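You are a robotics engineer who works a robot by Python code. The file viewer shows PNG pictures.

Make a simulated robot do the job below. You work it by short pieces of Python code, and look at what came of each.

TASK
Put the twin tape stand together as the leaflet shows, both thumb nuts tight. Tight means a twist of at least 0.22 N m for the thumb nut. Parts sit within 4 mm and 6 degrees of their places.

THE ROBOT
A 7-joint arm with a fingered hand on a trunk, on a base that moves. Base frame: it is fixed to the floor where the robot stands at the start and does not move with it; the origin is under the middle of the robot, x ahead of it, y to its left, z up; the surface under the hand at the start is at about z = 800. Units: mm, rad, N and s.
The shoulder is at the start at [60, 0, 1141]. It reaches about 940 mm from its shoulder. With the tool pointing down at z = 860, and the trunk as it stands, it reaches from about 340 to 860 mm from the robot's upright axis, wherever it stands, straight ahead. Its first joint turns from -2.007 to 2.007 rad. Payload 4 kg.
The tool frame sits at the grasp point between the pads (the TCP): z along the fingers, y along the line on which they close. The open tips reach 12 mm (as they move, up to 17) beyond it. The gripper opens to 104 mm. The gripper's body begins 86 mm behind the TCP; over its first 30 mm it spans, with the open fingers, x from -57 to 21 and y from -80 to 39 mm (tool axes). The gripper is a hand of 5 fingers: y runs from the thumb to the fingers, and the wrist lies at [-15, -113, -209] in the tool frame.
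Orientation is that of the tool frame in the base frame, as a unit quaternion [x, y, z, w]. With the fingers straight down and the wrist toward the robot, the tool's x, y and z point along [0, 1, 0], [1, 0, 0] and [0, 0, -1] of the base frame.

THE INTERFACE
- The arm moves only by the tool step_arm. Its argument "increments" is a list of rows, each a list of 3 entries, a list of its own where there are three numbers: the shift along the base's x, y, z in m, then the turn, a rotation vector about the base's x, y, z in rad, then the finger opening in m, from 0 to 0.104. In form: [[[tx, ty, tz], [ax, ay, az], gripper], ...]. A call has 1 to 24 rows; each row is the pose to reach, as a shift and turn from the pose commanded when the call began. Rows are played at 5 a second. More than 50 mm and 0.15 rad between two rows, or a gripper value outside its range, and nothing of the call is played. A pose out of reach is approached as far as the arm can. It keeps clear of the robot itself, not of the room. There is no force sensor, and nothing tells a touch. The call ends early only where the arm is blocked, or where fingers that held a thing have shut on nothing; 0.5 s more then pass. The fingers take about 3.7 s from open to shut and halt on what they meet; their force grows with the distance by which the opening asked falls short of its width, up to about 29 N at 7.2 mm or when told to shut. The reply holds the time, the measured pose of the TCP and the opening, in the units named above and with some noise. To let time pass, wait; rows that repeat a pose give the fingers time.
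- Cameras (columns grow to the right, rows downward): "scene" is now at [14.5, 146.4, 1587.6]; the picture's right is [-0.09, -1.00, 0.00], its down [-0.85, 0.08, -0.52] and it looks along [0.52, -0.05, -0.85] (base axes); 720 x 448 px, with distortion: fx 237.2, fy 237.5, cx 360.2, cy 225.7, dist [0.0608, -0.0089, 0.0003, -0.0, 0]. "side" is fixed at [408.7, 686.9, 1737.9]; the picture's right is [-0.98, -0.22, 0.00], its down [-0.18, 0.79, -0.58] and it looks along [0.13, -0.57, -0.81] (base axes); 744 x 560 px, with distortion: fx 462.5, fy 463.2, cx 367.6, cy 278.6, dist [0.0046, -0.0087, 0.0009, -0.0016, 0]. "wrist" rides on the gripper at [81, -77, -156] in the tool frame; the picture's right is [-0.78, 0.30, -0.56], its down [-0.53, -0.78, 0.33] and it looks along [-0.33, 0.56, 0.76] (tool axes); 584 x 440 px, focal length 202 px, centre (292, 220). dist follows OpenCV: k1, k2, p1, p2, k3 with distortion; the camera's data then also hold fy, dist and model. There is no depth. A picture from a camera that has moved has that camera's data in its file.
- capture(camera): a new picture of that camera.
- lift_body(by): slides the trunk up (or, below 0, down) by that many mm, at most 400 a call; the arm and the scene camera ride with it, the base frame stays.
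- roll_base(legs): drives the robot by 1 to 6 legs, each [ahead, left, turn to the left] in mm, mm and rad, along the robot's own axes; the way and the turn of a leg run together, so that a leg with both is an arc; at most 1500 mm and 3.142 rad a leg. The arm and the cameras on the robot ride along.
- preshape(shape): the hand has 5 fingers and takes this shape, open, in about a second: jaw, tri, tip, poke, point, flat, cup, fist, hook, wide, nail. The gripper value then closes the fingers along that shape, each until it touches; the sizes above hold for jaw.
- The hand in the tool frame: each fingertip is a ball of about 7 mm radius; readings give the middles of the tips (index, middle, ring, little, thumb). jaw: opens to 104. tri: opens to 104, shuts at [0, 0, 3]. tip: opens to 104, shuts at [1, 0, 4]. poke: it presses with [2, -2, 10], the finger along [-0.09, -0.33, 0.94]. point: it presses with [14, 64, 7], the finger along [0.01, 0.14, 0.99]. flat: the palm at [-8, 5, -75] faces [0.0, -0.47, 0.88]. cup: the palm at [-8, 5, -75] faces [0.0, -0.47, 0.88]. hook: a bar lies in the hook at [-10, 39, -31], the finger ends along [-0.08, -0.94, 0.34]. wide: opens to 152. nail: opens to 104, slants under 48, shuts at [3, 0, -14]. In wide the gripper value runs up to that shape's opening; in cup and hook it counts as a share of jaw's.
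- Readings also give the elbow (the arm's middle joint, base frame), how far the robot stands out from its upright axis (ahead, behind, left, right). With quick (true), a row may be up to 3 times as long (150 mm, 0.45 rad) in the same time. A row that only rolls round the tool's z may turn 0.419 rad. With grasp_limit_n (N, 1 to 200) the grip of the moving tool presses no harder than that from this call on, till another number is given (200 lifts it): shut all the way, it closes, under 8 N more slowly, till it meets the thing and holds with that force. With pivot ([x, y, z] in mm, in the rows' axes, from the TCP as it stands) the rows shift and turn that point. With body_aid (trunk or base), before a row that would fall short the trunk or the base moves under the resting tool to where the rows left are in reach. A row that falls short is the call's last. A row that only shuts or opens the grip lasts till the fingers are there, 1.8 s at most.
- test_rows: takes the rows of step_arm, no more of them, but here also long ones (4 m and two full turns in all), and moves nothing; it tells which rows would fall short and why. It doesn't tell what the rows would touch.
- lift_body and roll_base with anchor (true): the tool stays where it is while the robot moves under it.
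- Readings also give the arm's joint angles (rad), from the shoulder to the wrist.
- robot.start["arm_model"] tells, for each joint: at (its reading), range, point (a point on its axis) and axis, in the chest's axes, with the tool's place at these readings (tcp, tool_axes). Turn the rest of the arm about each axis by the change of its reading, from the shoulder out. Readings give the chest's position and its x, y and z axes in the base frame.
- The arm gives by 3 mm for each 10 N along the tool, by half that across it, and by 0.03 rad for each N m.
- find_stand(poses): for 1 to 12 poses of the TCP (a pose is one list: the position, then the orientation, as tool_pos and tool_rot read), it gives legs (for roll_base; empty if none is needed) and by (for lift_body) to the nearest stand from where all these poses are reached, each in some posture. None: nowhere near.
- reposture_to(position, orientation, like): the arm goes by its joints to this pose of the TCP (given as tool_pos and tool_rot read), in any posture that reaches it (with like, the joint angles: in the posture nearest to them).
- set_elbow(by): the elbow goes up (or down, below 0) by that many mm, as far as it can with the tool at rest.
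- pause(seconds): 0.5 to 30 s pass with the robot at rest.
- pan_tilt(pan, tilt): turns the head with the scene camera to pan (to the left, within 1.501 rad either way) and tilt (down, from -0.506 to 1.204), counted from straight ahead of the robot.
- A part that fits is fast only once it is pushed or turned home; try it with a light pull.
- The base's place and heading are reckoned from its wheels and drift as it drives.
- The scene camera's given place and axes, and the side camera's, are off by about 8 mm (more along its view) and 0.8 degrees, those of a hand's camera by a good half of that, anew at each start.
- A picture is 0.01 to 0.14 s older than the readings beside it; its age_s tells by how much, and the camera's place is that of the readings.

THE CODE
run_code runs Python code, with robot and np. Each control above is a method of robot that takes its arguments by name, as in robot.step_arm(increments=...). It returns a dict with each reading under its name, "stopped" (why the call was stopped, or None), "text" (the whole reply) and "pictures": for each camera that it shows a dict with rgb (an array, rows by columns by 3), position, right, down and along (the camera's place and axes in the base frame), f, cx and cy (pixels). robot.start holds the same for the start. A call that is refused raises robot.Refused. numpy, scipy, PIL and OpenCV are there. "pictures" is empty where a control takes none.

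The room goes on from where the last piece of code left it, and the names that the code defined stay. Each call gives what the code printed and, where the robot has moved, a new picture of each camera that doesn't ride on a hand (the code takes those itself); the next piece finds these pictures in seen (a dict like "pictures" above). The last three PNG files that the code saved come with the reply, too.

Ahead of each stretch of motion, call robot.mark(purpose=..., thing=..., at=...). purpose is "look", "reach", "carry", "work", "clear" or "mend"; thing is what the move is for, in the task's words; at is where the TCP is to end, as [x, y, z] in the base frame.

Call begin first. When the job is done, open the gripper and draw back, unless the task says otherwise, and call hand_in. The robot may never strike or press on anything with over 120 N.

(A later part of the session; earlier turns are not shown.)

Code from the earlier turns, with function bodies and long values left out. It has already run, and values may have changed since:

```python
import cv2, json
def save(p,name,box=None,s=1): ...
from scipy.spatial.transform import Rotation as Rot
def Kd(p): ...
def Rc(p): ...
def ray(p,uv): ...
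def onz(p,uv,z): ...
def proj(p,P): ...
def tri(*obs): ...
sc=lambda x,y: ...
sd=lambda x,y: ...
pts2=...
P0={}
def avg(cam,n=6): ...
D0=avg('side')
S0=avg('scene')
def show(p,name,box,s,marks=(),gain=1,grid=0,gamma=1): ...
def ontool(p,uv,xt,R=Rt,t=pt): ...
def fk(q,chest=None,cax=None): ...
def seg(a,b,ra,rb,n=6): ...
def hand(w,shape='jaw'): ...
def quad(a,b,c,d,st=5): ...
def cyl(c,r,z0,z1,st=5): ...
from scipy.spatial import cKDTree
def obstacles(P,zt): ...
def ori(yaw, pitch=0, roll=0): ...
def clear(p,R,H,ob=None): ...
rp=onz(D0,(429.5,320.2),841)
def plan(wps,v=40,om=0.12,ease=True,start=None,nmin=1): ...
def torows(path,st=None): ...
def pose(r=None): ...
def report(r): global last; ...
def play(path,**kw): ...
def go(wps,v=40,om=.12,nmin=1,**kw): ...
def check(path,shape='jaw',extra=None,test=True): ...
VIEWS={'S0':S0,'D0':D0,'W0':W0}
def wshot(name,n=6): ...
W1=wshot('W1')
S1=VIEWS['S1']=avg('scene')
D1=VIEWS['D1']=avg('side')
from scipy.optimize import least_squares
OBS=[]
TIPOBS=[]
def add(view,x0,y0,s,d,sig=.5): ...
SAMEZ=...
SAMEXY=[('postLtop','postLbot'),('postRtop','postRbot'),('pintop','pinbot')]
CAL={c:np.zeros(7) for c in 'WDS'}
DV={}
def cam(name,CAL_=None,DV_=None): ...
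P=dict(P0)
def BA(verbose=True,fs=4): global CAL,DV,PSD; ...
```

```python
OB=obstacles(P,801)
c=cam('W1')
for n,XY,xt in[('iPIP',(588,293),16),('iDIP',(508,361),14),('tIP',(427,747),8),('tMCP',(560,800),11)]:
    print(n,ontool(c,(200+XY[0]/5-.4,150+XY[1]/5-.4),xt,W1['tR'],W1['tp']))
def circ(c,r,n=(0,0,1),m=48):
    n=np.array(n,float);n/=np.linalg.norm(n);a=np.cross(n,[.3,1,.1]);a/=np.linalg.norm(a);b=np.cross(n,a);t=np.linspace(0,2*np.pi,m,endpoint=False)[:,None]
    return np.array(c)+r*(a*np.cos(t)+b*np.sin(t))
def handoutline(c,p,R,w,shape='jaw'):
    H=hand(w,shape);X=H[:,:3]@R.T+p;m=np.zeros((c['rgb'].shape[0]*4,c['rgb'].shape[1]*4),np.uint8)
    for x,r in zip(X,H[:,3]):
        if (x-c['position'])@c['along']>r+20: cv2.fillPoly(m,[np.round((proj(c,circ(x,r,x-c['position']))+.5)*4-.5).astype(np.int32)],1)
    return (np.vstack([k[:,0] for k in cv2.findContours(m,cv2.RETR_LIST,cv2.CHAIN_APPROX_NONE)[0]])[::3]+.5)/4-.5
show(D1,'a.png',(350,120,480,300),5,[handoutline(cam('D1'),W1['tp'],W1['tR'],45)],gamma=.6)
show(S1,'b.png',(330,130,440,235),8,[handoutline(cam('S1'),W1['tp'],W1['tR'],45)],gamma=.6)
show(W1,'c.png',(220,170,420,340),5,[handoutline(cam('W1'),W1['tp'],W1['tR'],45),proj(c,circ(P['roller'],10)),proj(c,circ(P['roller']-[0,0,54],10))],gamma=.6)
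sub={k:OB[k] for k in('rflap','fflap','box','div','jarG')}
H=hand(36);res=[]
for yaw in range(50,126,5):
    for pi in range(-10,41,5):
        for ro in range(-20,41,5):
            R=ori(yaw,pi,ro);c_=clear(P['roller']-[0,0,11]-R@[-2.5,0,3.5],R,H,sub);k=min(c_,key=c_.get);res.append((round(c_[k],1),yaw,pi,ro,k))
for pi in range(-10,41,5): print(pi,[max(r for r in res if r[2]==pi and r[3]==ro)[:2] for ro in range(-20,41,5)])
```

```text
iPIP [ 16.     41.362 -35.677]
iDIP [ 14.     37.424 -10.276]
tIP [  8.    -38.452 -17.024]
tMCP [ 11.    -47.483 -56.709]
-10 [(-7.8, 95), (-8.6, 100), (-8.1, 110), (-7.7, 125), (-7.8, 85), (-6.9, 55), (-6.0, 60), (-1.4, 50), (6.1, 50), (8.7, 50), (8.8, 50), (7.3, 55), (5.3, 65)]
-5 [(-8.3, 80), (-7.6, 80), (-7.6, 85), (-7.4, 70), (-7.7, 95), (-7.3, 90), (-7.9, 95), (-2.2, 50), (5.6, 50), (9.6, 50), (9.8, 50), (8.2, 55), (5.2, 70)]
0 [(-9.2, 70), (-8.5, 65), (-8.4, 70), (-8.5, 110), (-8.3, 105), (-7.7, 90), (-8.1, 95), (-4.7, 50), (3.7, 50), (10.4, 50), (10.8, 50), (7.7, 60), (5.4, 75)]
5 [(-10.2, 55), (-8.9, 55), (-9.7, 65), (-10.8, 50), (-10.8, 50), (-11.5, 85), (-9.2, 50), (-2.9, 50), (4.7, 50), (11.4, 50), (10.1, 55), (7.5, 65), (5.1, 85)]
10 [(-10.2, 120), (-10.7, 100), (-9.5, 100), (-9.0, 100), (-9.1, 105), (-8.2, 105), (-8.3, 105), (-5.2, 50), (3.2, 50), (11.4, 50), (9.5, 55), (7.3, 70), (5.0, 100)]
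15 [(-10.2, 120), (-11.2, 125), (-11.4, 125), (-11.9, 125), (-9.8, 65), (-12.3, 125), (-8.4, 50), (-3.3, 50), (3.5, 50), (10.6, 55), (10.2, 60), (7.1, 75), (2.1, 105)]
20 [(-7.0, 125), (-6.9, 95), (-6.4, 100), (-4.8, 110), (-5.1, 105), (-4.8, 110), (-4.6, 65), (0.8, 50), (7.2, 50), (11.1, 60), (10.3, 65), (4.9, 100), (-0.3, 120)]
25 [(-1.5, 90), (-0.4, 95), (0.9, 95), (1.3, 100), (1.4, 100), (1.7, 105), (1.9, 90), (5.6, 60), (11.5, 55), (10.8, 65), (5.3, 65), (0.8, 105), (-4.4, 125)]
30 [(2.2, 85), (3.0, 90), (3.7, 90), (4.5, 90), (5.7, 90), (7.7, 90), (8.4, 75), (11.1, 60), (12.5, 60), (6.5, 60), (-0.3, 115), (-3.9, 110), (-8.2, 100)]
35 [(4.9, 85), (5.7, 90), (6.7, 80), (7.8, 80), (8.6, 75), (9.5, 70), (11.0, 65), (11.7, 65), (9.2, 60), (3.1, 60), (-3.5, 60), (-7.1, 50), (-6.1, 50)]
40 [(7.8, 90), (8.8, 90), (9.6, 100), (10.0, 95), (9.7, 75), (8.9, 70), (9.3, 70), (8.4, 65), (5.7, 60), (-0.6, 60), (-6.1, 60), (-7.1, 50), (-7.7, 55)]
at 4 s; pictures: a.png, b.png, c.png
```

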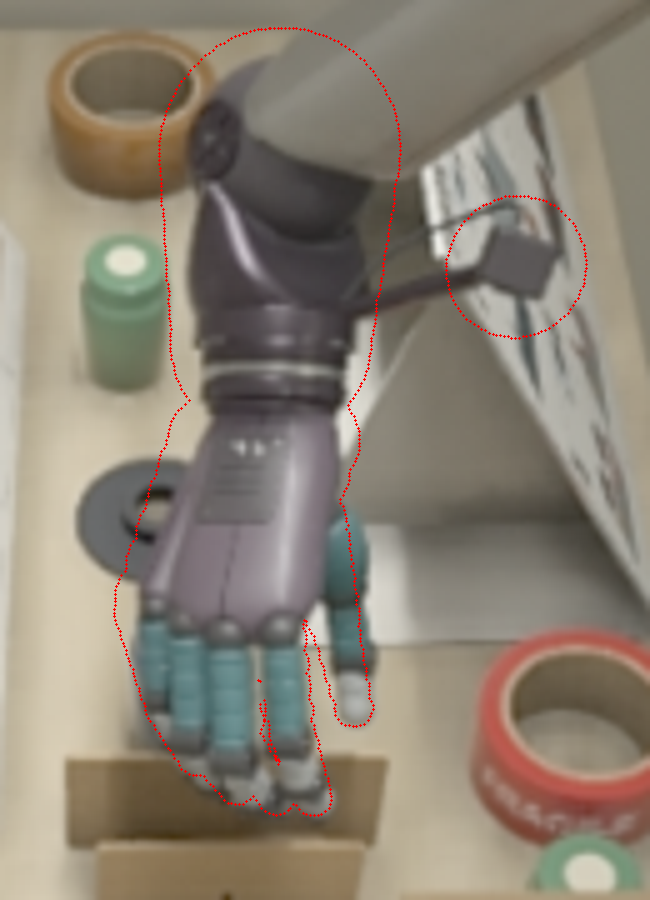

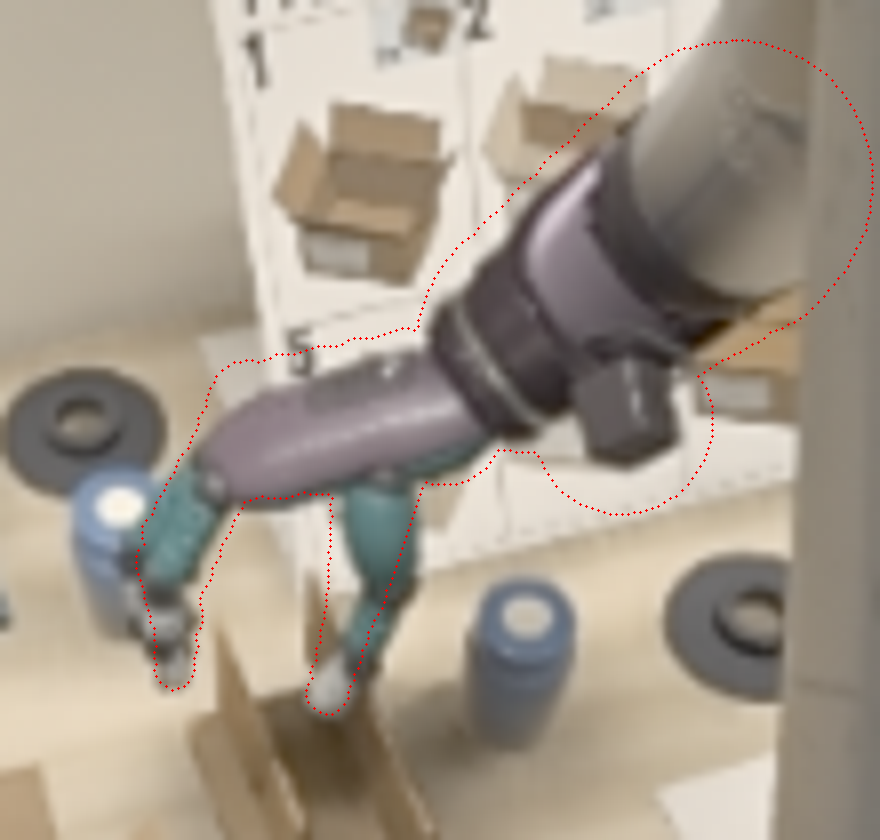

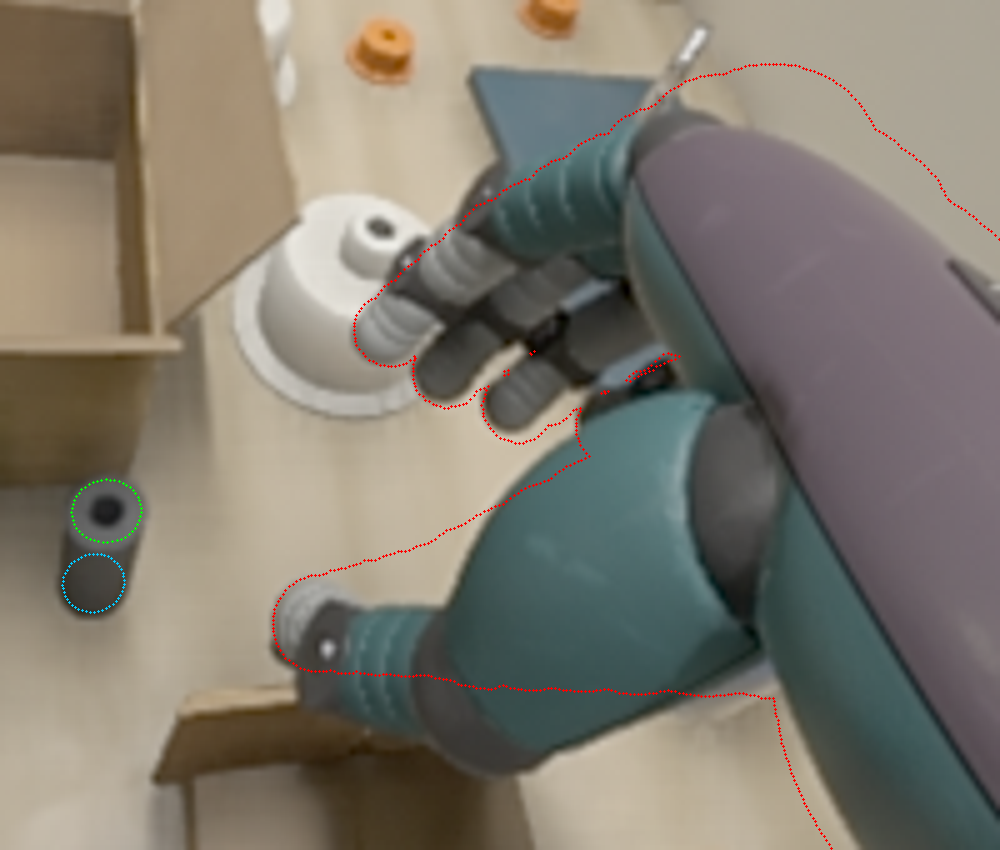

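```python
def hand(w,shape='jaw'):
    y=w/2+7.5;S=[]
    for i,(xm,ym,xt,zt,r0) in enumerate([(12,29,6,3,9),(-9,31,-11,4,9),(-28,29,-27,0,9),(-44,24,-43,-12,8)]):
        m=np.array([xm,ym,-83.]);t=np.array([xt,y+(3 if i==3 else 0),zt])
        yp=np.interp(w,[0,45,104],[[32,41,46],[37,48,62],[36,46,58],[30,39,48]][i])
        p=np.array([xm*.4+xt*.6,yp,-36 if i<3 else -45]);d=np.array([xt,t[1]+np.interp(w,[0,45,104],[10,7,0 if i==0 else 6]),zt-13])
        if (shape=='tip' and i>0) or (shape=='tri' and i>1):
            p=np.array([xm,15,-32.]);d=np.array([xt,-10,-35.]);t=np.array([xt,-22,-45.])
        S+=[seg(m,p,r0+1,r0),seg(p,d,r0,8,4),seg(d,t,8,7.5,3)]
    b=np.array([3,-27,-90.]);t=np.array([0,-y,3]);m=np.array([2,np.interp(w,[0,45,104],[-38,-44,-43]),-52]);ip=np.array([0,-y-np.interp(w,[0,45,104],[12,8,-5]),-15])
    S+=[seg(b,m,15,12),seg(m,ip,11,9),seg(ip,t,9,8,3)]
    for x in(-40,-24,-8,8): S.append(seg([x,22,-88],[x*.7-4,-45,-116],12,18))
    S.append(seg([-15,-68,-150],[-15,-113,-209],34,42))
    S.append(np.array([[86,-85,-168,22.]]))
    return np.vstack(S)
H=hand(34);res=[]
for yaw in range(20,126,5):
    for pi in range(-15,31,5):
        for ro in range(0,46,5):
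            R=ori(yaw,pi,ro);c_=clear(P['roller']-[0,0,11]-R@[-2.5,0,3.5],R,H,sub);k=min(c_,key=c_.get);res.append((round(c_[k],1),yaw,pi,ro,k))
for pi in range(-15,31,5): print(pi,[max(r for r in res if r[2]==pi and r[3]==ro)[:2] for ro in range(0,46,5)])
for yaw in range(20,126,10): print(max(r for r in res if r[1]==yaw and r[2]<=15))
```

```text
-15 [(-11.2, 125), (-11.2, 40), (-3.4, 25), (5.0, 20), (12.5, 30), (13.5, 35), (11.9, 40), (9.2, 45), (7.1, 55), (3.9, 65)]
-10 [(-6.8, 85), (-6.1, 55), (-4.2, 20), (3.6, 20), (10.3, 30), (12.9, 40), (11.0, 45), (9.4, 50), (6.9, 60), (3.7, 70)]
-5 [(-7.6, 105), (-7.4, 85), (-3.7, 20), (3.1, 20), (9.5, 30), (13.8, 40), (12.0, 45), (9.8, 50), (6.4, 65), (3.6, 75)]
0 [(-7.5, 100), (-7.0, 70), (-6.6, 20), (1.8, 20), (8.5, 30), (12.6, 45), (11.1, 50), (9.8, 55), (6.3, 65), (1.5, 85)]
5 [(-8.3, 30), (-11.4, 50), (-5.5, 20), (2.0, 20), (8.3, 30), (13.6, 45), (11.8, 50), (9.4, 60), (5.5, 70), (0.2, 95)]
10 [(-9.2, 100), (-8.3, 85), (-6.1, 20), (0.8, 20), (6.5, 30), (12.2, 45), (11.4, 55), (9.4, 60), (4.2, 70), (0.1, 100)]
15 [(-8.7, 105), (-8.6, 105), (-6.1, 20), (0.3, 20), (6.4, 30), (11.1, 50), (11.1, 60), (9.0, 70), (2.4, 75), (-0.2, 115)]
20 [(-5.9, 95), (-4.8, 105), (-4.7, 70), (1.2, 25), (6.7, 50), (12.6, 55), (11.0, 65), (7.3, 75), (0.1, 70), (-2.0, 120)]
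25 [(-0.6, 90), (0.8, 95), (1.7, 95), (5.1, 60), (9.9, 60), (12.6, 60), (8.8, 80), (2.3, 70), (-1.5, 125), (-4.8, 125)]
30 [(3.5, 80), (4.8, 90), (6.6, 70), (9.7, 65), (11.8, 65), (9.8, 60), (3.0, 60), (-3.3, 60), (-5.4, 45), (-6.9, 35)]
(5.0, 20, -15, 20, 'div')
(12.5, 30, -15, 20, 'rflap')
(13.8, 40, -5, 25, 'box')
(11.8, 50, 5, 30, 'div')
(11.1, 60, 15, 30, 'box')
(9.0, 70, 15, 35, 'div')
(6.6, 80, 15, 30, 'box')
(3.3, 90, 15, 25, 'rflap')
(0.6, 100, 10, 40, 'div')
(1.0, 110, 15, 40, 'box')
(-2.1, 120, 15, 40, 'box')
at 4 s; pictures: none, as the robot has not moved
```

```python
Rg=ori(46,2,26);g=P['roller']-[0,0,12]-Rg@[-2.5,0,3.5];print(g)
H=hand(35)
for dz in(0,15,30,50,70,90,110,130):
    best=[]
    for dx in range(0,61,3):
        for dy in range(-60,11,3):
            c_=clear(g+[dx,dy,dz],Rg,H,sub);best.append((round(min(min(c_.values()),25)-.05*np.hypot(dx,dy),1),dx,dy,round(min(c_.values()),1)))
    print(dz,max(best))
```

```text
[391.284 148.28  847.659]
0 (np.float64(18.4), 15, 9, 19.3)
15 (np.float64(23.9), 21, 9, 25.9)
30 (np.float64(24.2), 15, -3, 25.4)
50 (np.float64(23.9), 21, -6, 25.1)
70 (np.float64(23.6), 27, -6, 25.4)
90 (np.float64(23.3), 30, -15, 25.6)
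110 (np.float64(23.5), 27, -15, 26.6)
130 (np.float64(25.0), 0, 0, 25.5)
at 4 s; pictures: none, as the robot has not moved
```

```python
wp=[(g+[34,-16,85],ori(58,5,25),38),(g+[14,-2,30],Rg,35)]
path=plan(wp,v=25);check(path)
check(plan(wp+[(g+[2,0,12],Rg,35),(g,Rg,35)],v=25))
```

```text
7 rows; clearance {'rflap': (23.9, 4), 'fflap': (25.8, 4), 'twin': (36.8, 3), 'div': (27.2, 6), 'box': (24.0, 6), 'jarG': (43.3, 6)}
every row is in reach
fingertips at the last pose, as now bent (base frame): [[422.0, 173.0, 877.0], [433.0, 162.0, 870.0], [444.0, 151.0, 866.0], [460.0, 139.0, 870.0], [384.0, 126.0, 874.0]]
9 rows; clearance {'rflap': (16.5, 8), 'fflap': (24.1, 7), 'twin': (37.2, 3), 'div': (15.1, 8), 'box': (12.5, 8), 'jarG': (25.8, 8)}
every row is in reach
fingertips at the last pose, as now bent (base frame): [[408.0, 175.0, 847.0], [419.0, 164.0, 840.0], [430.0, 153.0, 836.0], [446.0, 141.0, 840.0], [370.0, 128.0, 844.0]]
at 4 s; pictures: scene, side
```

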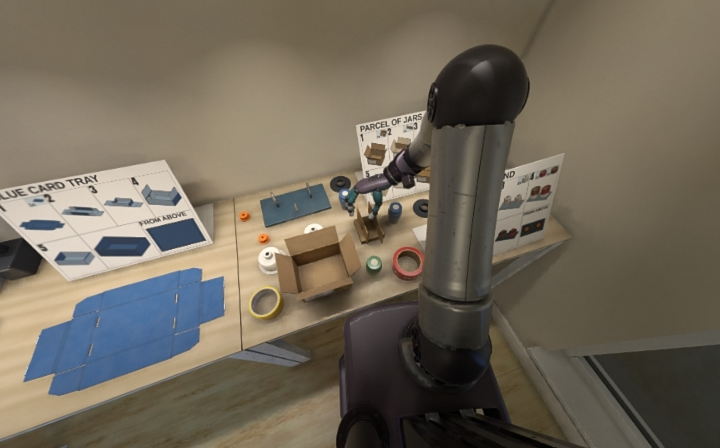

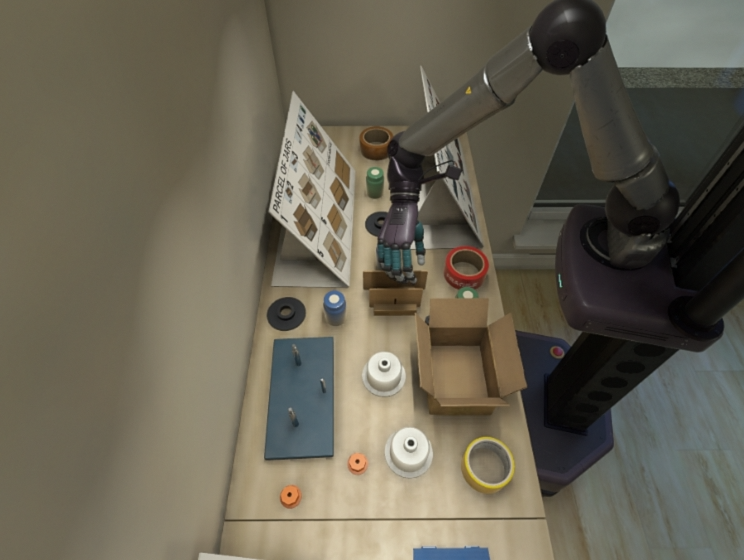

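```python
off=np.array([2,1.3,0])
go([(a-off,b,c_) for a,b,c_ in wp],v=25)
W2=wshot('W2');S2=VIEWS['S2']=avg('scene');D2=VIEWS['D2']=avg('side')
c=cam('W2')
show(W2,'a.png',(0,0,584,440),2,[proj(c,[v for v in P.values() if (v-c['position'])@c['along']>20])],grid=20,gamma=.7)
show(W2,'b.png',(200,180,360,340),6,[proj(c,circ(P['roller'],11)),proj(c,circ(P['roller']-[0,0,55],11)),proj(c,W2['tips']@W2['tR'].T+W2['tp'])],grid=10,gamma=.6)
```

```text
t 6.2 pos [403.6 144.4 878.1] err [ 0.316 -0.58   0.441] roterr [-0.005 -0.001 -0.   ] w 36.7 stopped None 
  q [0.026, 0.761, -0.017, 2.115, -1.604, -0.778, 1.035] elbow [301.7, -7.2, 1393.6] chest [2.0, 1.1, 1140.1]
at 7 s; pictures: scene, side, a.png, b.png
```

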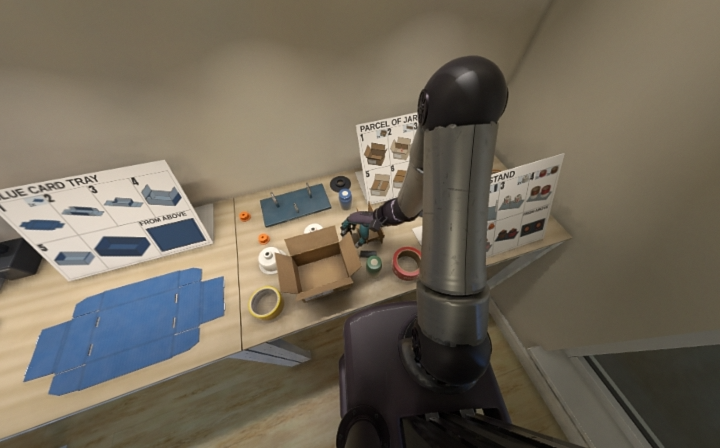

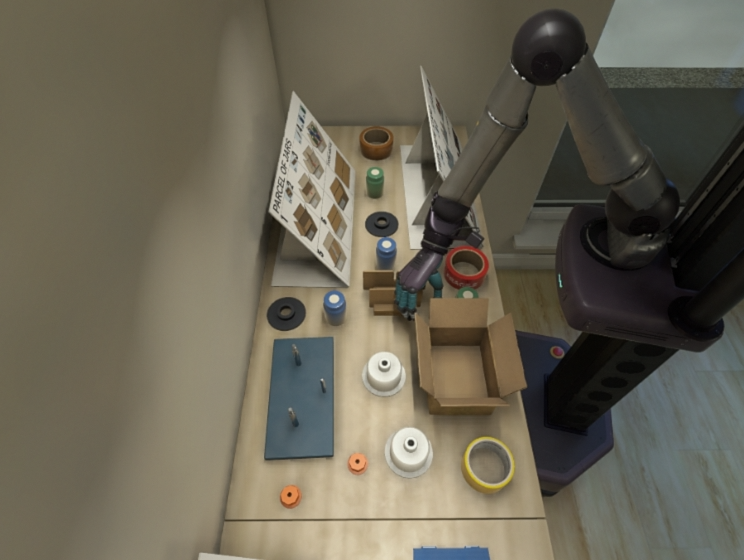

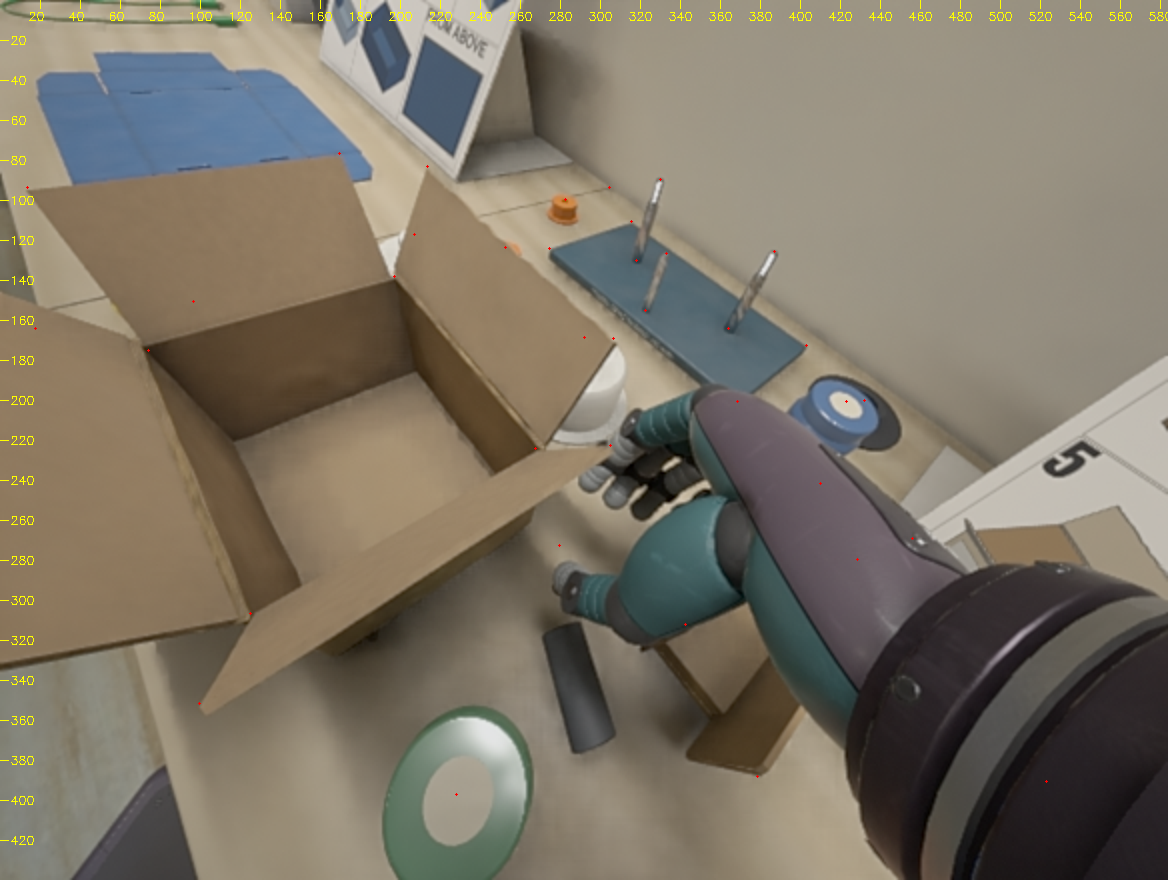

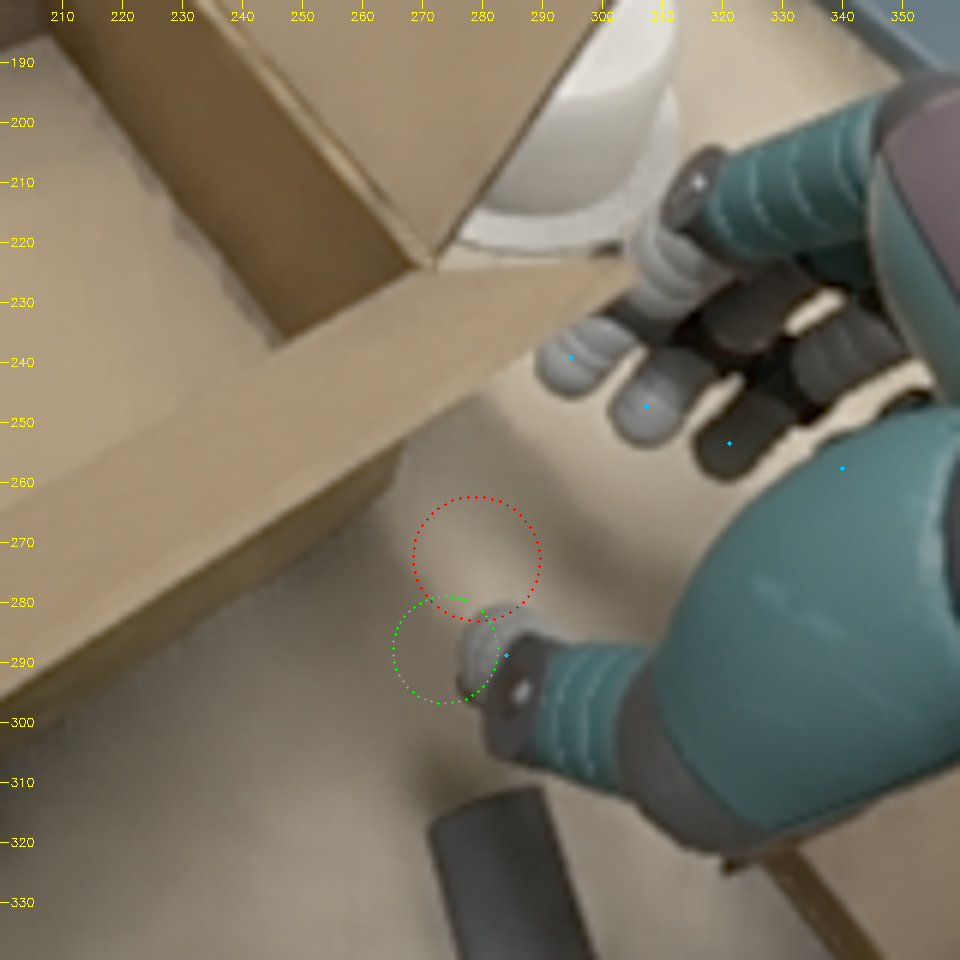

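```python
W2b=avg('wrist');print(np.abs(W2b['rgb']-W2['rgb'])[300:385,260:315].max(), W2b['position'],W2['position'])
show(W2b,'a.png',(230,280,400,410),7,grid=10,gamma=.6)
show(W2,'b.png',(260,75,460,235),6,grid=10,gamma=.7)
show(W2,'c.png',(0,60,280,440),3,grid=10,gamma=.7)
```

```text
4.5 [ 341.4   89.5 1050.3] [ 341.4     89.483 1050.3  ]
at 7 s; pictures: a.png, b.png, c.png
```

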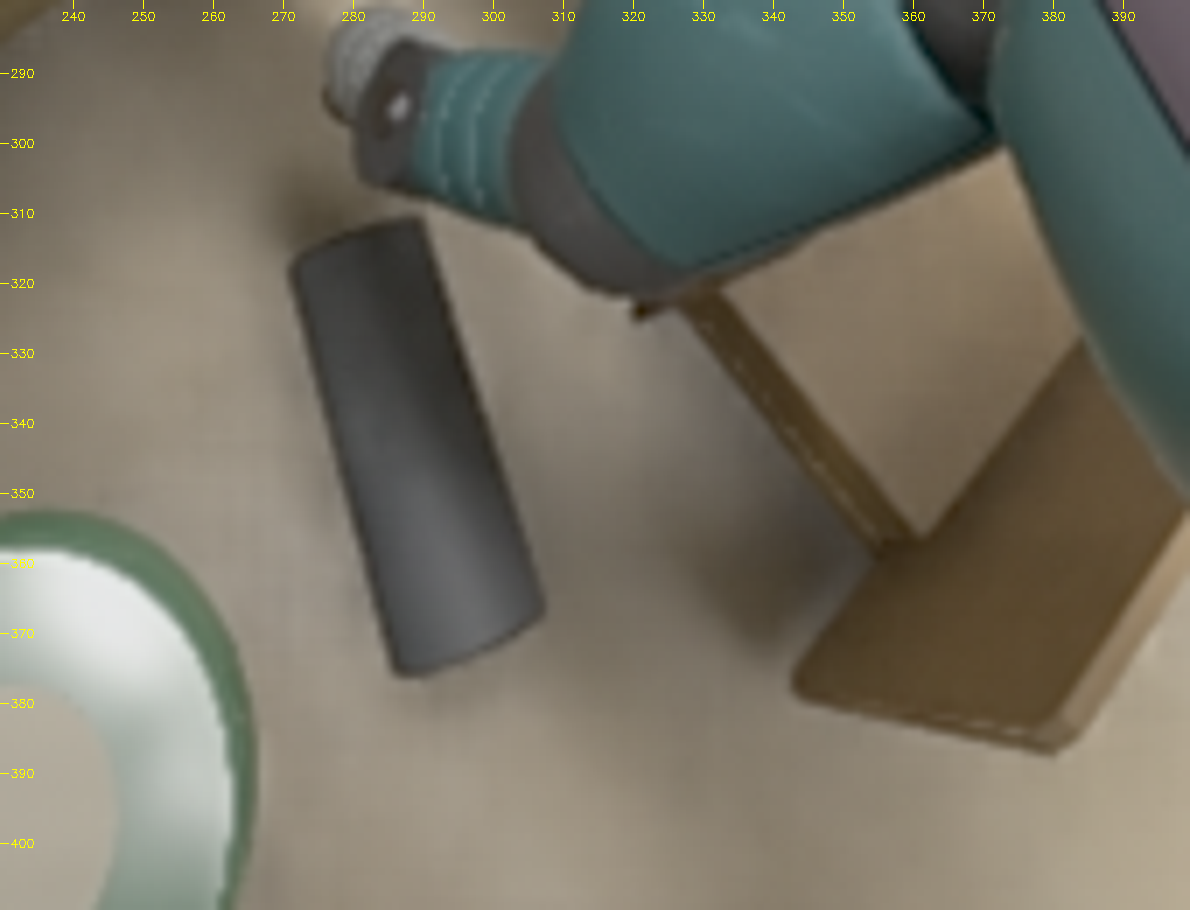

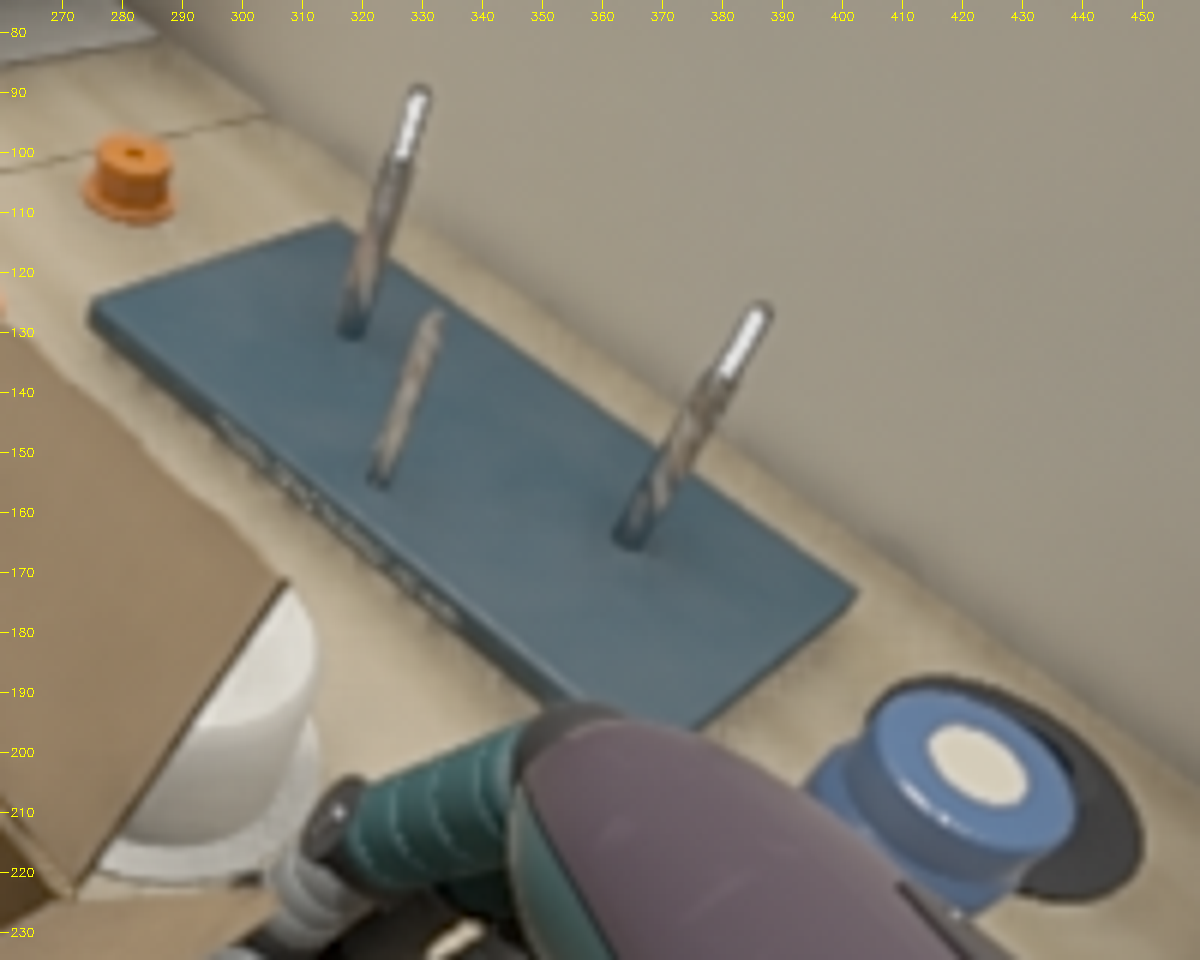

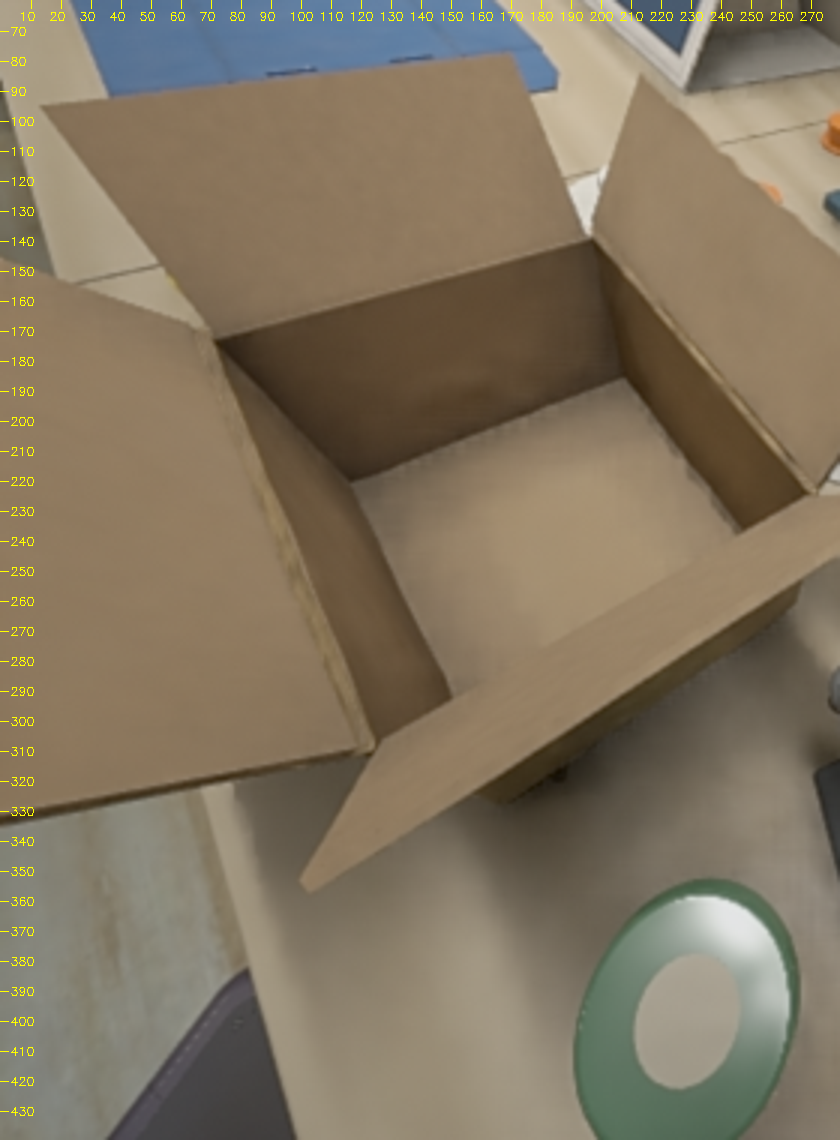

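```python
add('W2',260,75,6,dict(nut1=(134,152),jarB1=(978,765),postLtop=(420,91),postRtop=(762,310),pintop=(435,316)),.3)
add('W2',260,75,6,dict(postLbot=(351,329),postRbot=(630,537),pinbot=(379,480),plateFL=(89,301),plateBL=(335,219),plateBR=(859,591),farflapR=(288,579),tblBack=(270,115)),.5)
add('W2',0,60,3,dict(lflapNear=(40,104),lflapFar=(514,54),farflapL=(640,73),rimFL=(593,236),rflapNear=(304,887),jarG=(687,1019),rimNL=(213,340),rimNR=(374,748),rimFR=(815,492)),.7)
add('W2',230,280,7,dict(div2near=(1062,748)),1.)
add('W2',200,180,6,dict(rflapFar=(636,265)),1.)
add('W2',200,180,6,{0:(570,363),1:(644,412),2:(726,450)},1.5)
BA()
c=cam('W2')
cr=lambda X,Y:(230+(X+.5)/7-.5,280+(Y+.5)/7-.5)
for z in(806,810,814):
    E=[onz(c,cr(*q),z) for q in[(289,268),(419,219),(394,670),(545,605)]]
    a=(E[0]+E[1])/2;b=(E[2]+E[3])/2;print(z,a,b,np.linalg.norm(a-b),np.linalg.norm(E[0]-E[1]),np.linalg.norm(E[2]-E[3]))
show(S2,'a.png',(335,205,415,285),10,[proj(cam('S2'),[a,b])],grid=10,gamma=.7)
```

```text
rms 0.6098616461601236 {'W': array([-2.466, -5.714, -6.004, 11.471, -5.4  , -9.378, -2.659]), 'D': array([-0.296,  2.602,  1.435,  7.854, -1.76 ,  3.76 ,  0.527]), 'S': array([-1.317, -2.826, 11.591, 12.973, -1.02 ,  9.369,  2.227])} sdW [0.609 0.752 1.249 2.51  1.926 1.632 2.958]
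out D0 rimFR [-1.324 -0.745]
tip W1 0 [ 2.068 -0.53 ]
tip W1 1 [0.782 0.12 ]
tip W1 2 [ 0.547 -0.04 ]
tip W0 0 [-0.875  1.163]
tip W0 1 [-0.708  0.446]
tip W0 2 [-0.884  0.971]
tip W0 4 [ 0.391 -3.501]
tip D0 4 [-0.506  0.18 ]
tip D0 0 [0.832 0.332]
tip W2 0 [ 0.25  -0.201]
tip W2 1 [ 0.374 -0.158]
tip W2 2 [ 0.507 -0.371]
disc1 [723.3 169.4 819.4] [1.9 1.2 2.1]
disc2 [ 562.1 -156.   819.4] [1.4 1.4 2.1]
div1far [536.1 113.3 883. ] [1.4 1.1 2. ]
div1near [420.5  86.8 882.1] [0.9 0.9 2. ]
div2far [561.4  67.3 883.9] [1.4 0.9 2. ]
div2near [416.1  33.4 882.3] [0.8 0.6 1.8]
farflapL [390.8 344.  948.6] [1.  1.6 1.5]
farflapR [426.1 192.2 947.9] [0.9 1.  1.5]
hub1 [390.1 420.6 867.8] [1.  1.8 1.8]
hub2 [469.2 274.2 867.8] [1.  1.2 1.8]
jarB1 [608.1 153.  880.6] [1.4 1.  1.6]
jarB2 [525.6 -26.8 880.7] [1.1 0.7 1.6]
jarG [319.8  78.3 880.7] [0.6 0.6 1.6]
lflapFar [351.3 369.5 944.7] [1.  1.7 1.5]
lflapNear [233.  343.1 945.3] [1.  1.6 1.5]
nflapL [204.9 302.3 947.7] [1.1 1.5 1.7]
nflapR [238.3 150.  946. ] [0.9 1.  1.7]
nut1 [589.7 545.6 821.8] [1.7 2.3 2.1]
nut2 [482.3 462.4 821.8] [1.2 2.  2.1]
parcelBL [599.   65.  808.1] [1.7 1.1 2.5]
parcelTL [ 746.5   96.  1067.7] [2.4 2.  2.1]
parcelTR [ 828.6 -314.6 1067.7] [3.3 2.5 2.1]
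pinbot [582.5 341.5 817.8] [1.4 1.6 2. ]
pintop [582.5 341.5 876.7] [1.4 1.6 1.8]
plateBL [657.3 494.  817.7] [1.9 2.2 2. ]
plateBR [724.4 247.2 817.7] [2.  1.5 2. ]
plateFL [530.7 459.1 817.7] [1.5 2.1 2. ]
plateFR [598.1 212.  817.7] [1.5 1.3 2. ]
postLbot [618.7 419.3 817.8] [1.6 1.9 2. ]
postLtop [618.7 419.3 900.4] [1.6 1.9 1.7]
postRbot [653.8 292.6 817.8] [1.7 1.4 2. ]
postRtop [653.8 292.6 900.3] [1.7 1.4 1.7]
red [326.8 -39.5 847.6] [0.8 1.2 2.4]
rflapFar [401.4 149.  942.9] [0.8 0.9 1.6]
rflapNear [283.9 122.1 942.7] [0.8 0.8 1.7]
rimFL [360.7 334.  892.6] [1.  2.2 2.1]
rimFR [394.8 185.7 893.2] [1.2 1.2 2.2]
rimNL [240.2 306.5 891.6] [1.  1.7 1.9]
rimNR [273.2 157.7 891.9] [1.  1.1 2.5]
roller [391.7 146.7 857.1] [0.7 1.  2.1]
tblBack [693.3 608.3 802. ] [2.5 2.9 2.7]
twinBL [ 286.9 -135.6  809.5] [1.1 1.2 3.5]
twinTL [ 432.8  -97.9 1066.6] [1.4 0.8 1.8]
twinfootL [472.8 -89.  803.8] [1.7 2.6 4.1]
806 [385.318 116.43  806.   ] [378.257  61.398 806.   ] 55.483176743512374 22.853040020928002 23.78752671609411
810 [384.578 116.054 810.   ] [377.629  61.895 810.   ] 54.60329640433035 22.490624928909885 23.410292060407134
814 [383.838 115.678 814.   ] [377.001  62.391 814.   ] 53.72341606514831 22.12820983689182 23.033057404720108
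at 7 s; pictures: a.png
```

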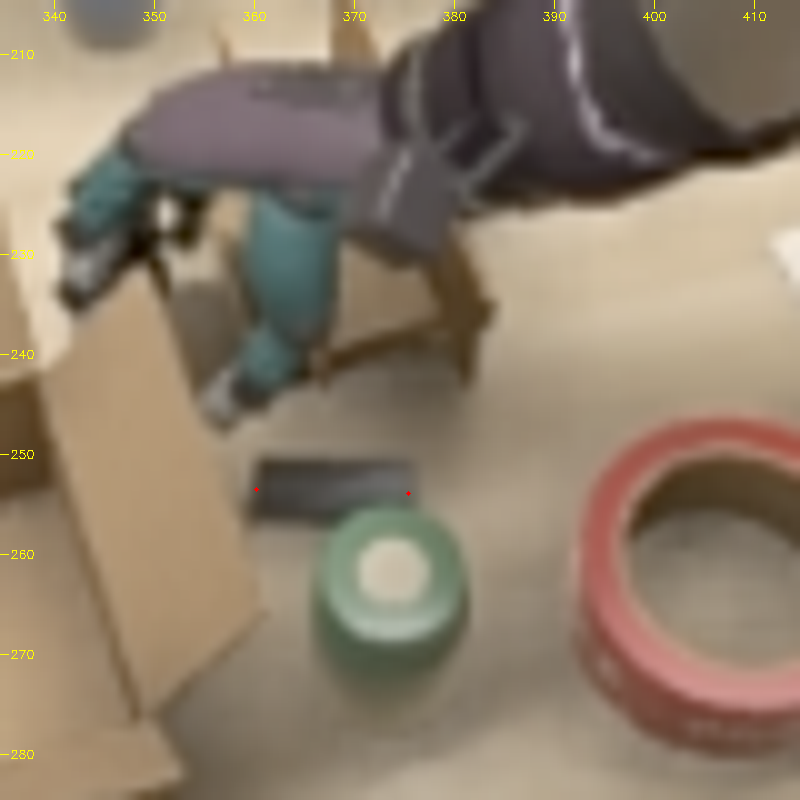

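```python
ZT=802.
cd=cam('D0');cs=cam('S0')
hb=lambda X,Y:(350+(X+.5)/6-.5,230+(Y+.5)/6-.5)
sb=lambda X,Y:(230+(X+.5)/6-.5,165+(Y+.5)/6-.5)
hN=tri((cd,hb(400,482)),(cs,sb(789,459)));hF=tri((cd,hb(141,484)),(cs,sb(738,331)));print(hN,hF)
hN=hN[0];hF=hF[0]
def mkOB():
    O=obstacles(P,ZT);e=np.array([.222,-.975,0])*97
    O['holder']=cKDTree(quad(hN,hF,hF+e,hN+e,3))
    O['jarG']=cKDTree(np.vstack([cyl(P['jarG'],23,ZT,P['jarG'][2],3),circ(P['jarG'],12)]))
    O['red']=cKDTree(np.vstack([cyl(P['red'],52,ZT,850),circ(P['red'],40)]))
    for h in('hub1','hub2'): O[h]=cKDTree(np.vstack([cyl(P[h],37,ZT,855),cyl(P[h],13,855,868),cyl(P[h],48,ZT,ZT+4)]))
    for h in('postLtop','postRtop'): O[h]=cKDTree(cyl(P[h],5,815,901,3))
    return O
OB=mkOB()
rA=np.array([384.0,115.9,813]);rB=np.array([377.1,62.2,813]);ax=(rA-rB)/np.linalg.norm(rA-rB);y0=np.degrees(np.arctan2(ax[1],ax[0]));print(y0)
sub={k:OB[k] for k in('rflap','fflap','nflap','div','jarG','holder','red','twin')}
def clr(p,R,H,sub,tz=3):
    c_=clear(p,R,H,sub);X=H[:,:3]@R.T+p;m=H[:,2]<-8;c_['table']=float((X[m,2]-H[m,3]).min()-ZT+tz);k=min(c_,key=c_.get);return round(c_[k],1),k
for sh in('tip','tri','jaw'):
    H=hand(30,sh);res=[]
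    for s_ in(7,14,20,27,34,41,47):
        for dy in range(-24,25,6):
            for pi in(-8,0,8):
                for ro in range(-20,46,5):
                    R=ori(y0-90+dy,pi,ro);res.append((*clr(rB+ax*s_-R@[2,0,3.5],R,H,sub),s_,dy,pi,ro))
    print(sh,sorted(res)[-4:])
H=hand(68);res=[]
for dy in range(-10,11,5):
    for pi in(-4,0,4):
        for ro in range(-25,16,5):
            R=ori(y0+dy,pi,ro);res.append((*clr((rA+rB)/2+[0,0,2]-R@[-2.5,0,3.5],R,H,sub),dy,pi,ro))
print(sorted(res)[-12:]);print([r for r in res if r[2]==0 and r[3]==0])
```

```text
(array([426.093, 107.54 , 825.409]), [0.2, 0.2]) (array([522.892, 129.841, 823.36 ]), [0.9, 0.9])
82.67809171302632
tip [(3.5, 'div', 20, -24, -8, -5), (3.6, 'jarG', 14, -24, -8, -5), (3.8, 'rflap', 7, -24, -8, -15), (4.7, 'div', 14, -24, -8, -10)]
tri [(2.0, 'div', 14, -24, -8, -10), (2.5, 'div', 47, 12, 0, -5), (2.6, 'jarG', 20, -24, -8, 0), (3.5, 'div', 20, -24, -8, -5)]
jaw [(1.9, 'div', 27, -24, -8, 0), (2.1, 'div', 20, -24, -8, 0), (2.5, 'jarG', 34, -24, -8, 10), (2.7, 'jarG', 27, -24, -8, 5)]
[(17.0, 'jarG', 5, -4, -5), (17.1, 'jarG', 10, 4, -10), (17.1, 'table', 5, -4, 0), (17.1, 'table', 10, -4, 0), (17.5, 'holder', 5, 0, 0), (17.5, 'table', 10, -4, -5), (18.0, 'div', 10, 4, 0), (18.1, 'jarG', 5, 0, -5), (19.0, 'holder', 5, 4, -5), (19.6, 'div', 10, 0, 0), (20.7, 'table', 10, 0, -5), (22.1, 'table', 10, 4, -5)]
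[(-9.4, 'jarG', 0, 0, -25), (-3.5, 'jarG', 0, 0, -20), (2.7, 'jarG', 0, 0, -15), (8.8, 'jarG', 0, 0, -10), (14.7, 'holder', 0, 0, -5), (13.1, 'holder', 0, 0, 0), (12.0, 'holder', 0, 0, 5), (8.9, 'div', 0, 0, 10), (3.9, 'div', 0, 0, 15)]
at 7 s; pictures: none, as the robot has not moved
```

```python
OB['plate']=cKDTree(quad(P['plateFL'],P['plateFR'],P['plateBR'],P['plateBL'],4))
for n in('nut1','nut2'): OB[n]=cKDTree(cyl(P[n],20,ZT,822))
sub={k:v for k,v in OB.items() if k not in('twin','red','nflap')}
def clr2(p,R,H,sub):
    c_=clear(p,R,H,sub);k=min(c_,key=c_.get);return round(c_[k],1),k
H1=hand(70);H2=hand(36);res=[]
for x in range(460,561,12):
    for y in range(150,241,10):
        for psi in range(-20,41,10):
            c0=np.array([x,y,813.]);R1=ori(psi+90);R2=ori(psi,0,-25);a_=ori(psi)[:,0]
            a=clr2(c0+[0,0,5],R1,H1,sub);b=clr2(c0+a_*8-R2@[-2.5,0,3.5],R2,H2,sub)
            res.append((min(a[0],b[0]),x,y,psi,a,b))
for psi in range(-20,41,10): print(max(r for r in res if r[3]==psi))
H=hand(34)
for yaw in range(0,91,10):
    R=ori(yaw,0,65);print(yaw,[clr2(np.array([*P['pintop'][:2],816+35+dz])-R@[-2.5,0,3.5],R,H,sub) for dz in(2,10,20,30,65)])
```

```text
(3.9, 520, 180, -20, (4.4, 'holder'), (3.9, 'hub2'))
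(2.8, 544, 200, -10, (5.0, 'plate'), (2.8, 'hub2'))
(4.9, 532, 190, 0, (10.3, 'holder'), (4.9, 'hub2'))
(5.8, 544, 200, 10, (7.4, 'plate'), (5.8, 'hub2'))
(2.8, 556, 210, 20, (5.0, 'jarB1'), (2.8, 'plate'))
(-4.3, 532, 150, 30, (-0.2, 'div'), (-4.3, 'fflap'))
(2.8, 532, 150, 40, (6.0, 'div'), (2.8, 'rflap'))
0 [(-2.0, 'plate'), (5.8, 'plate'), (13.8, 'postRtop'), (13.9, 'postRtop'), (15.7, 'postRtop')]
10 [(-2.3, 'plate'), (5.7, 'plate'), (7.7, 'postRtop'), (7.7, 'postRtop'), (11.4, 'postRtop')]
20 [(-2.0, 'plate'), (-0.1, 'postRtop'), (0.0, 'postRtop'), (-0.1, 'postRtop'), (3.1, 'postRtop')]
30 [(-8.2, 'postRtop'), (-8.0, 'postRtop'), (-8.2, 'postRtop'), (-8.0, 'postRtop'), (-3.5, 'postRtop')]
40 [(-11.5, 'postRtop'), (-9.3, 'postRtop'), (-8.0, 'postRtop'), (-8.1, 'postRtop'), (-0.8, 'postRtop')]
50 [(-12.2, 'postRtop'), (-11.6, 'postRtop'), (-7.4, 'postRtop'), (-6.9, 'postRtop'), (8.6, 'postRtop')]
60 [(-11.6, 'postRtop'), (-9.5, 'postRtop'), (-5.2, 'postRtop'), (-2.7, 'postRtop'), (16.0, 'parcel')]
70 [(-13.6, 'postRtop'), (-10.3, 'postRtop'), (-1.3, 'postRtop'), (4.2, 'postRtop'), (8.7, 'wall')]
80 [(-24.0, 'wall'), (-23.9, 'wall'), (-23.9, 'wall'), (-23.9, 'wall'), (-23.9, 'wall')]
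90 [(-35.2, 'wall'), (-36.8, 'wall'), (-36.8, 'wall'), (-36.8, 'wall'), (-36.8, 'wall')]
at 7 s; pictures: none, as the robot has not moved
```

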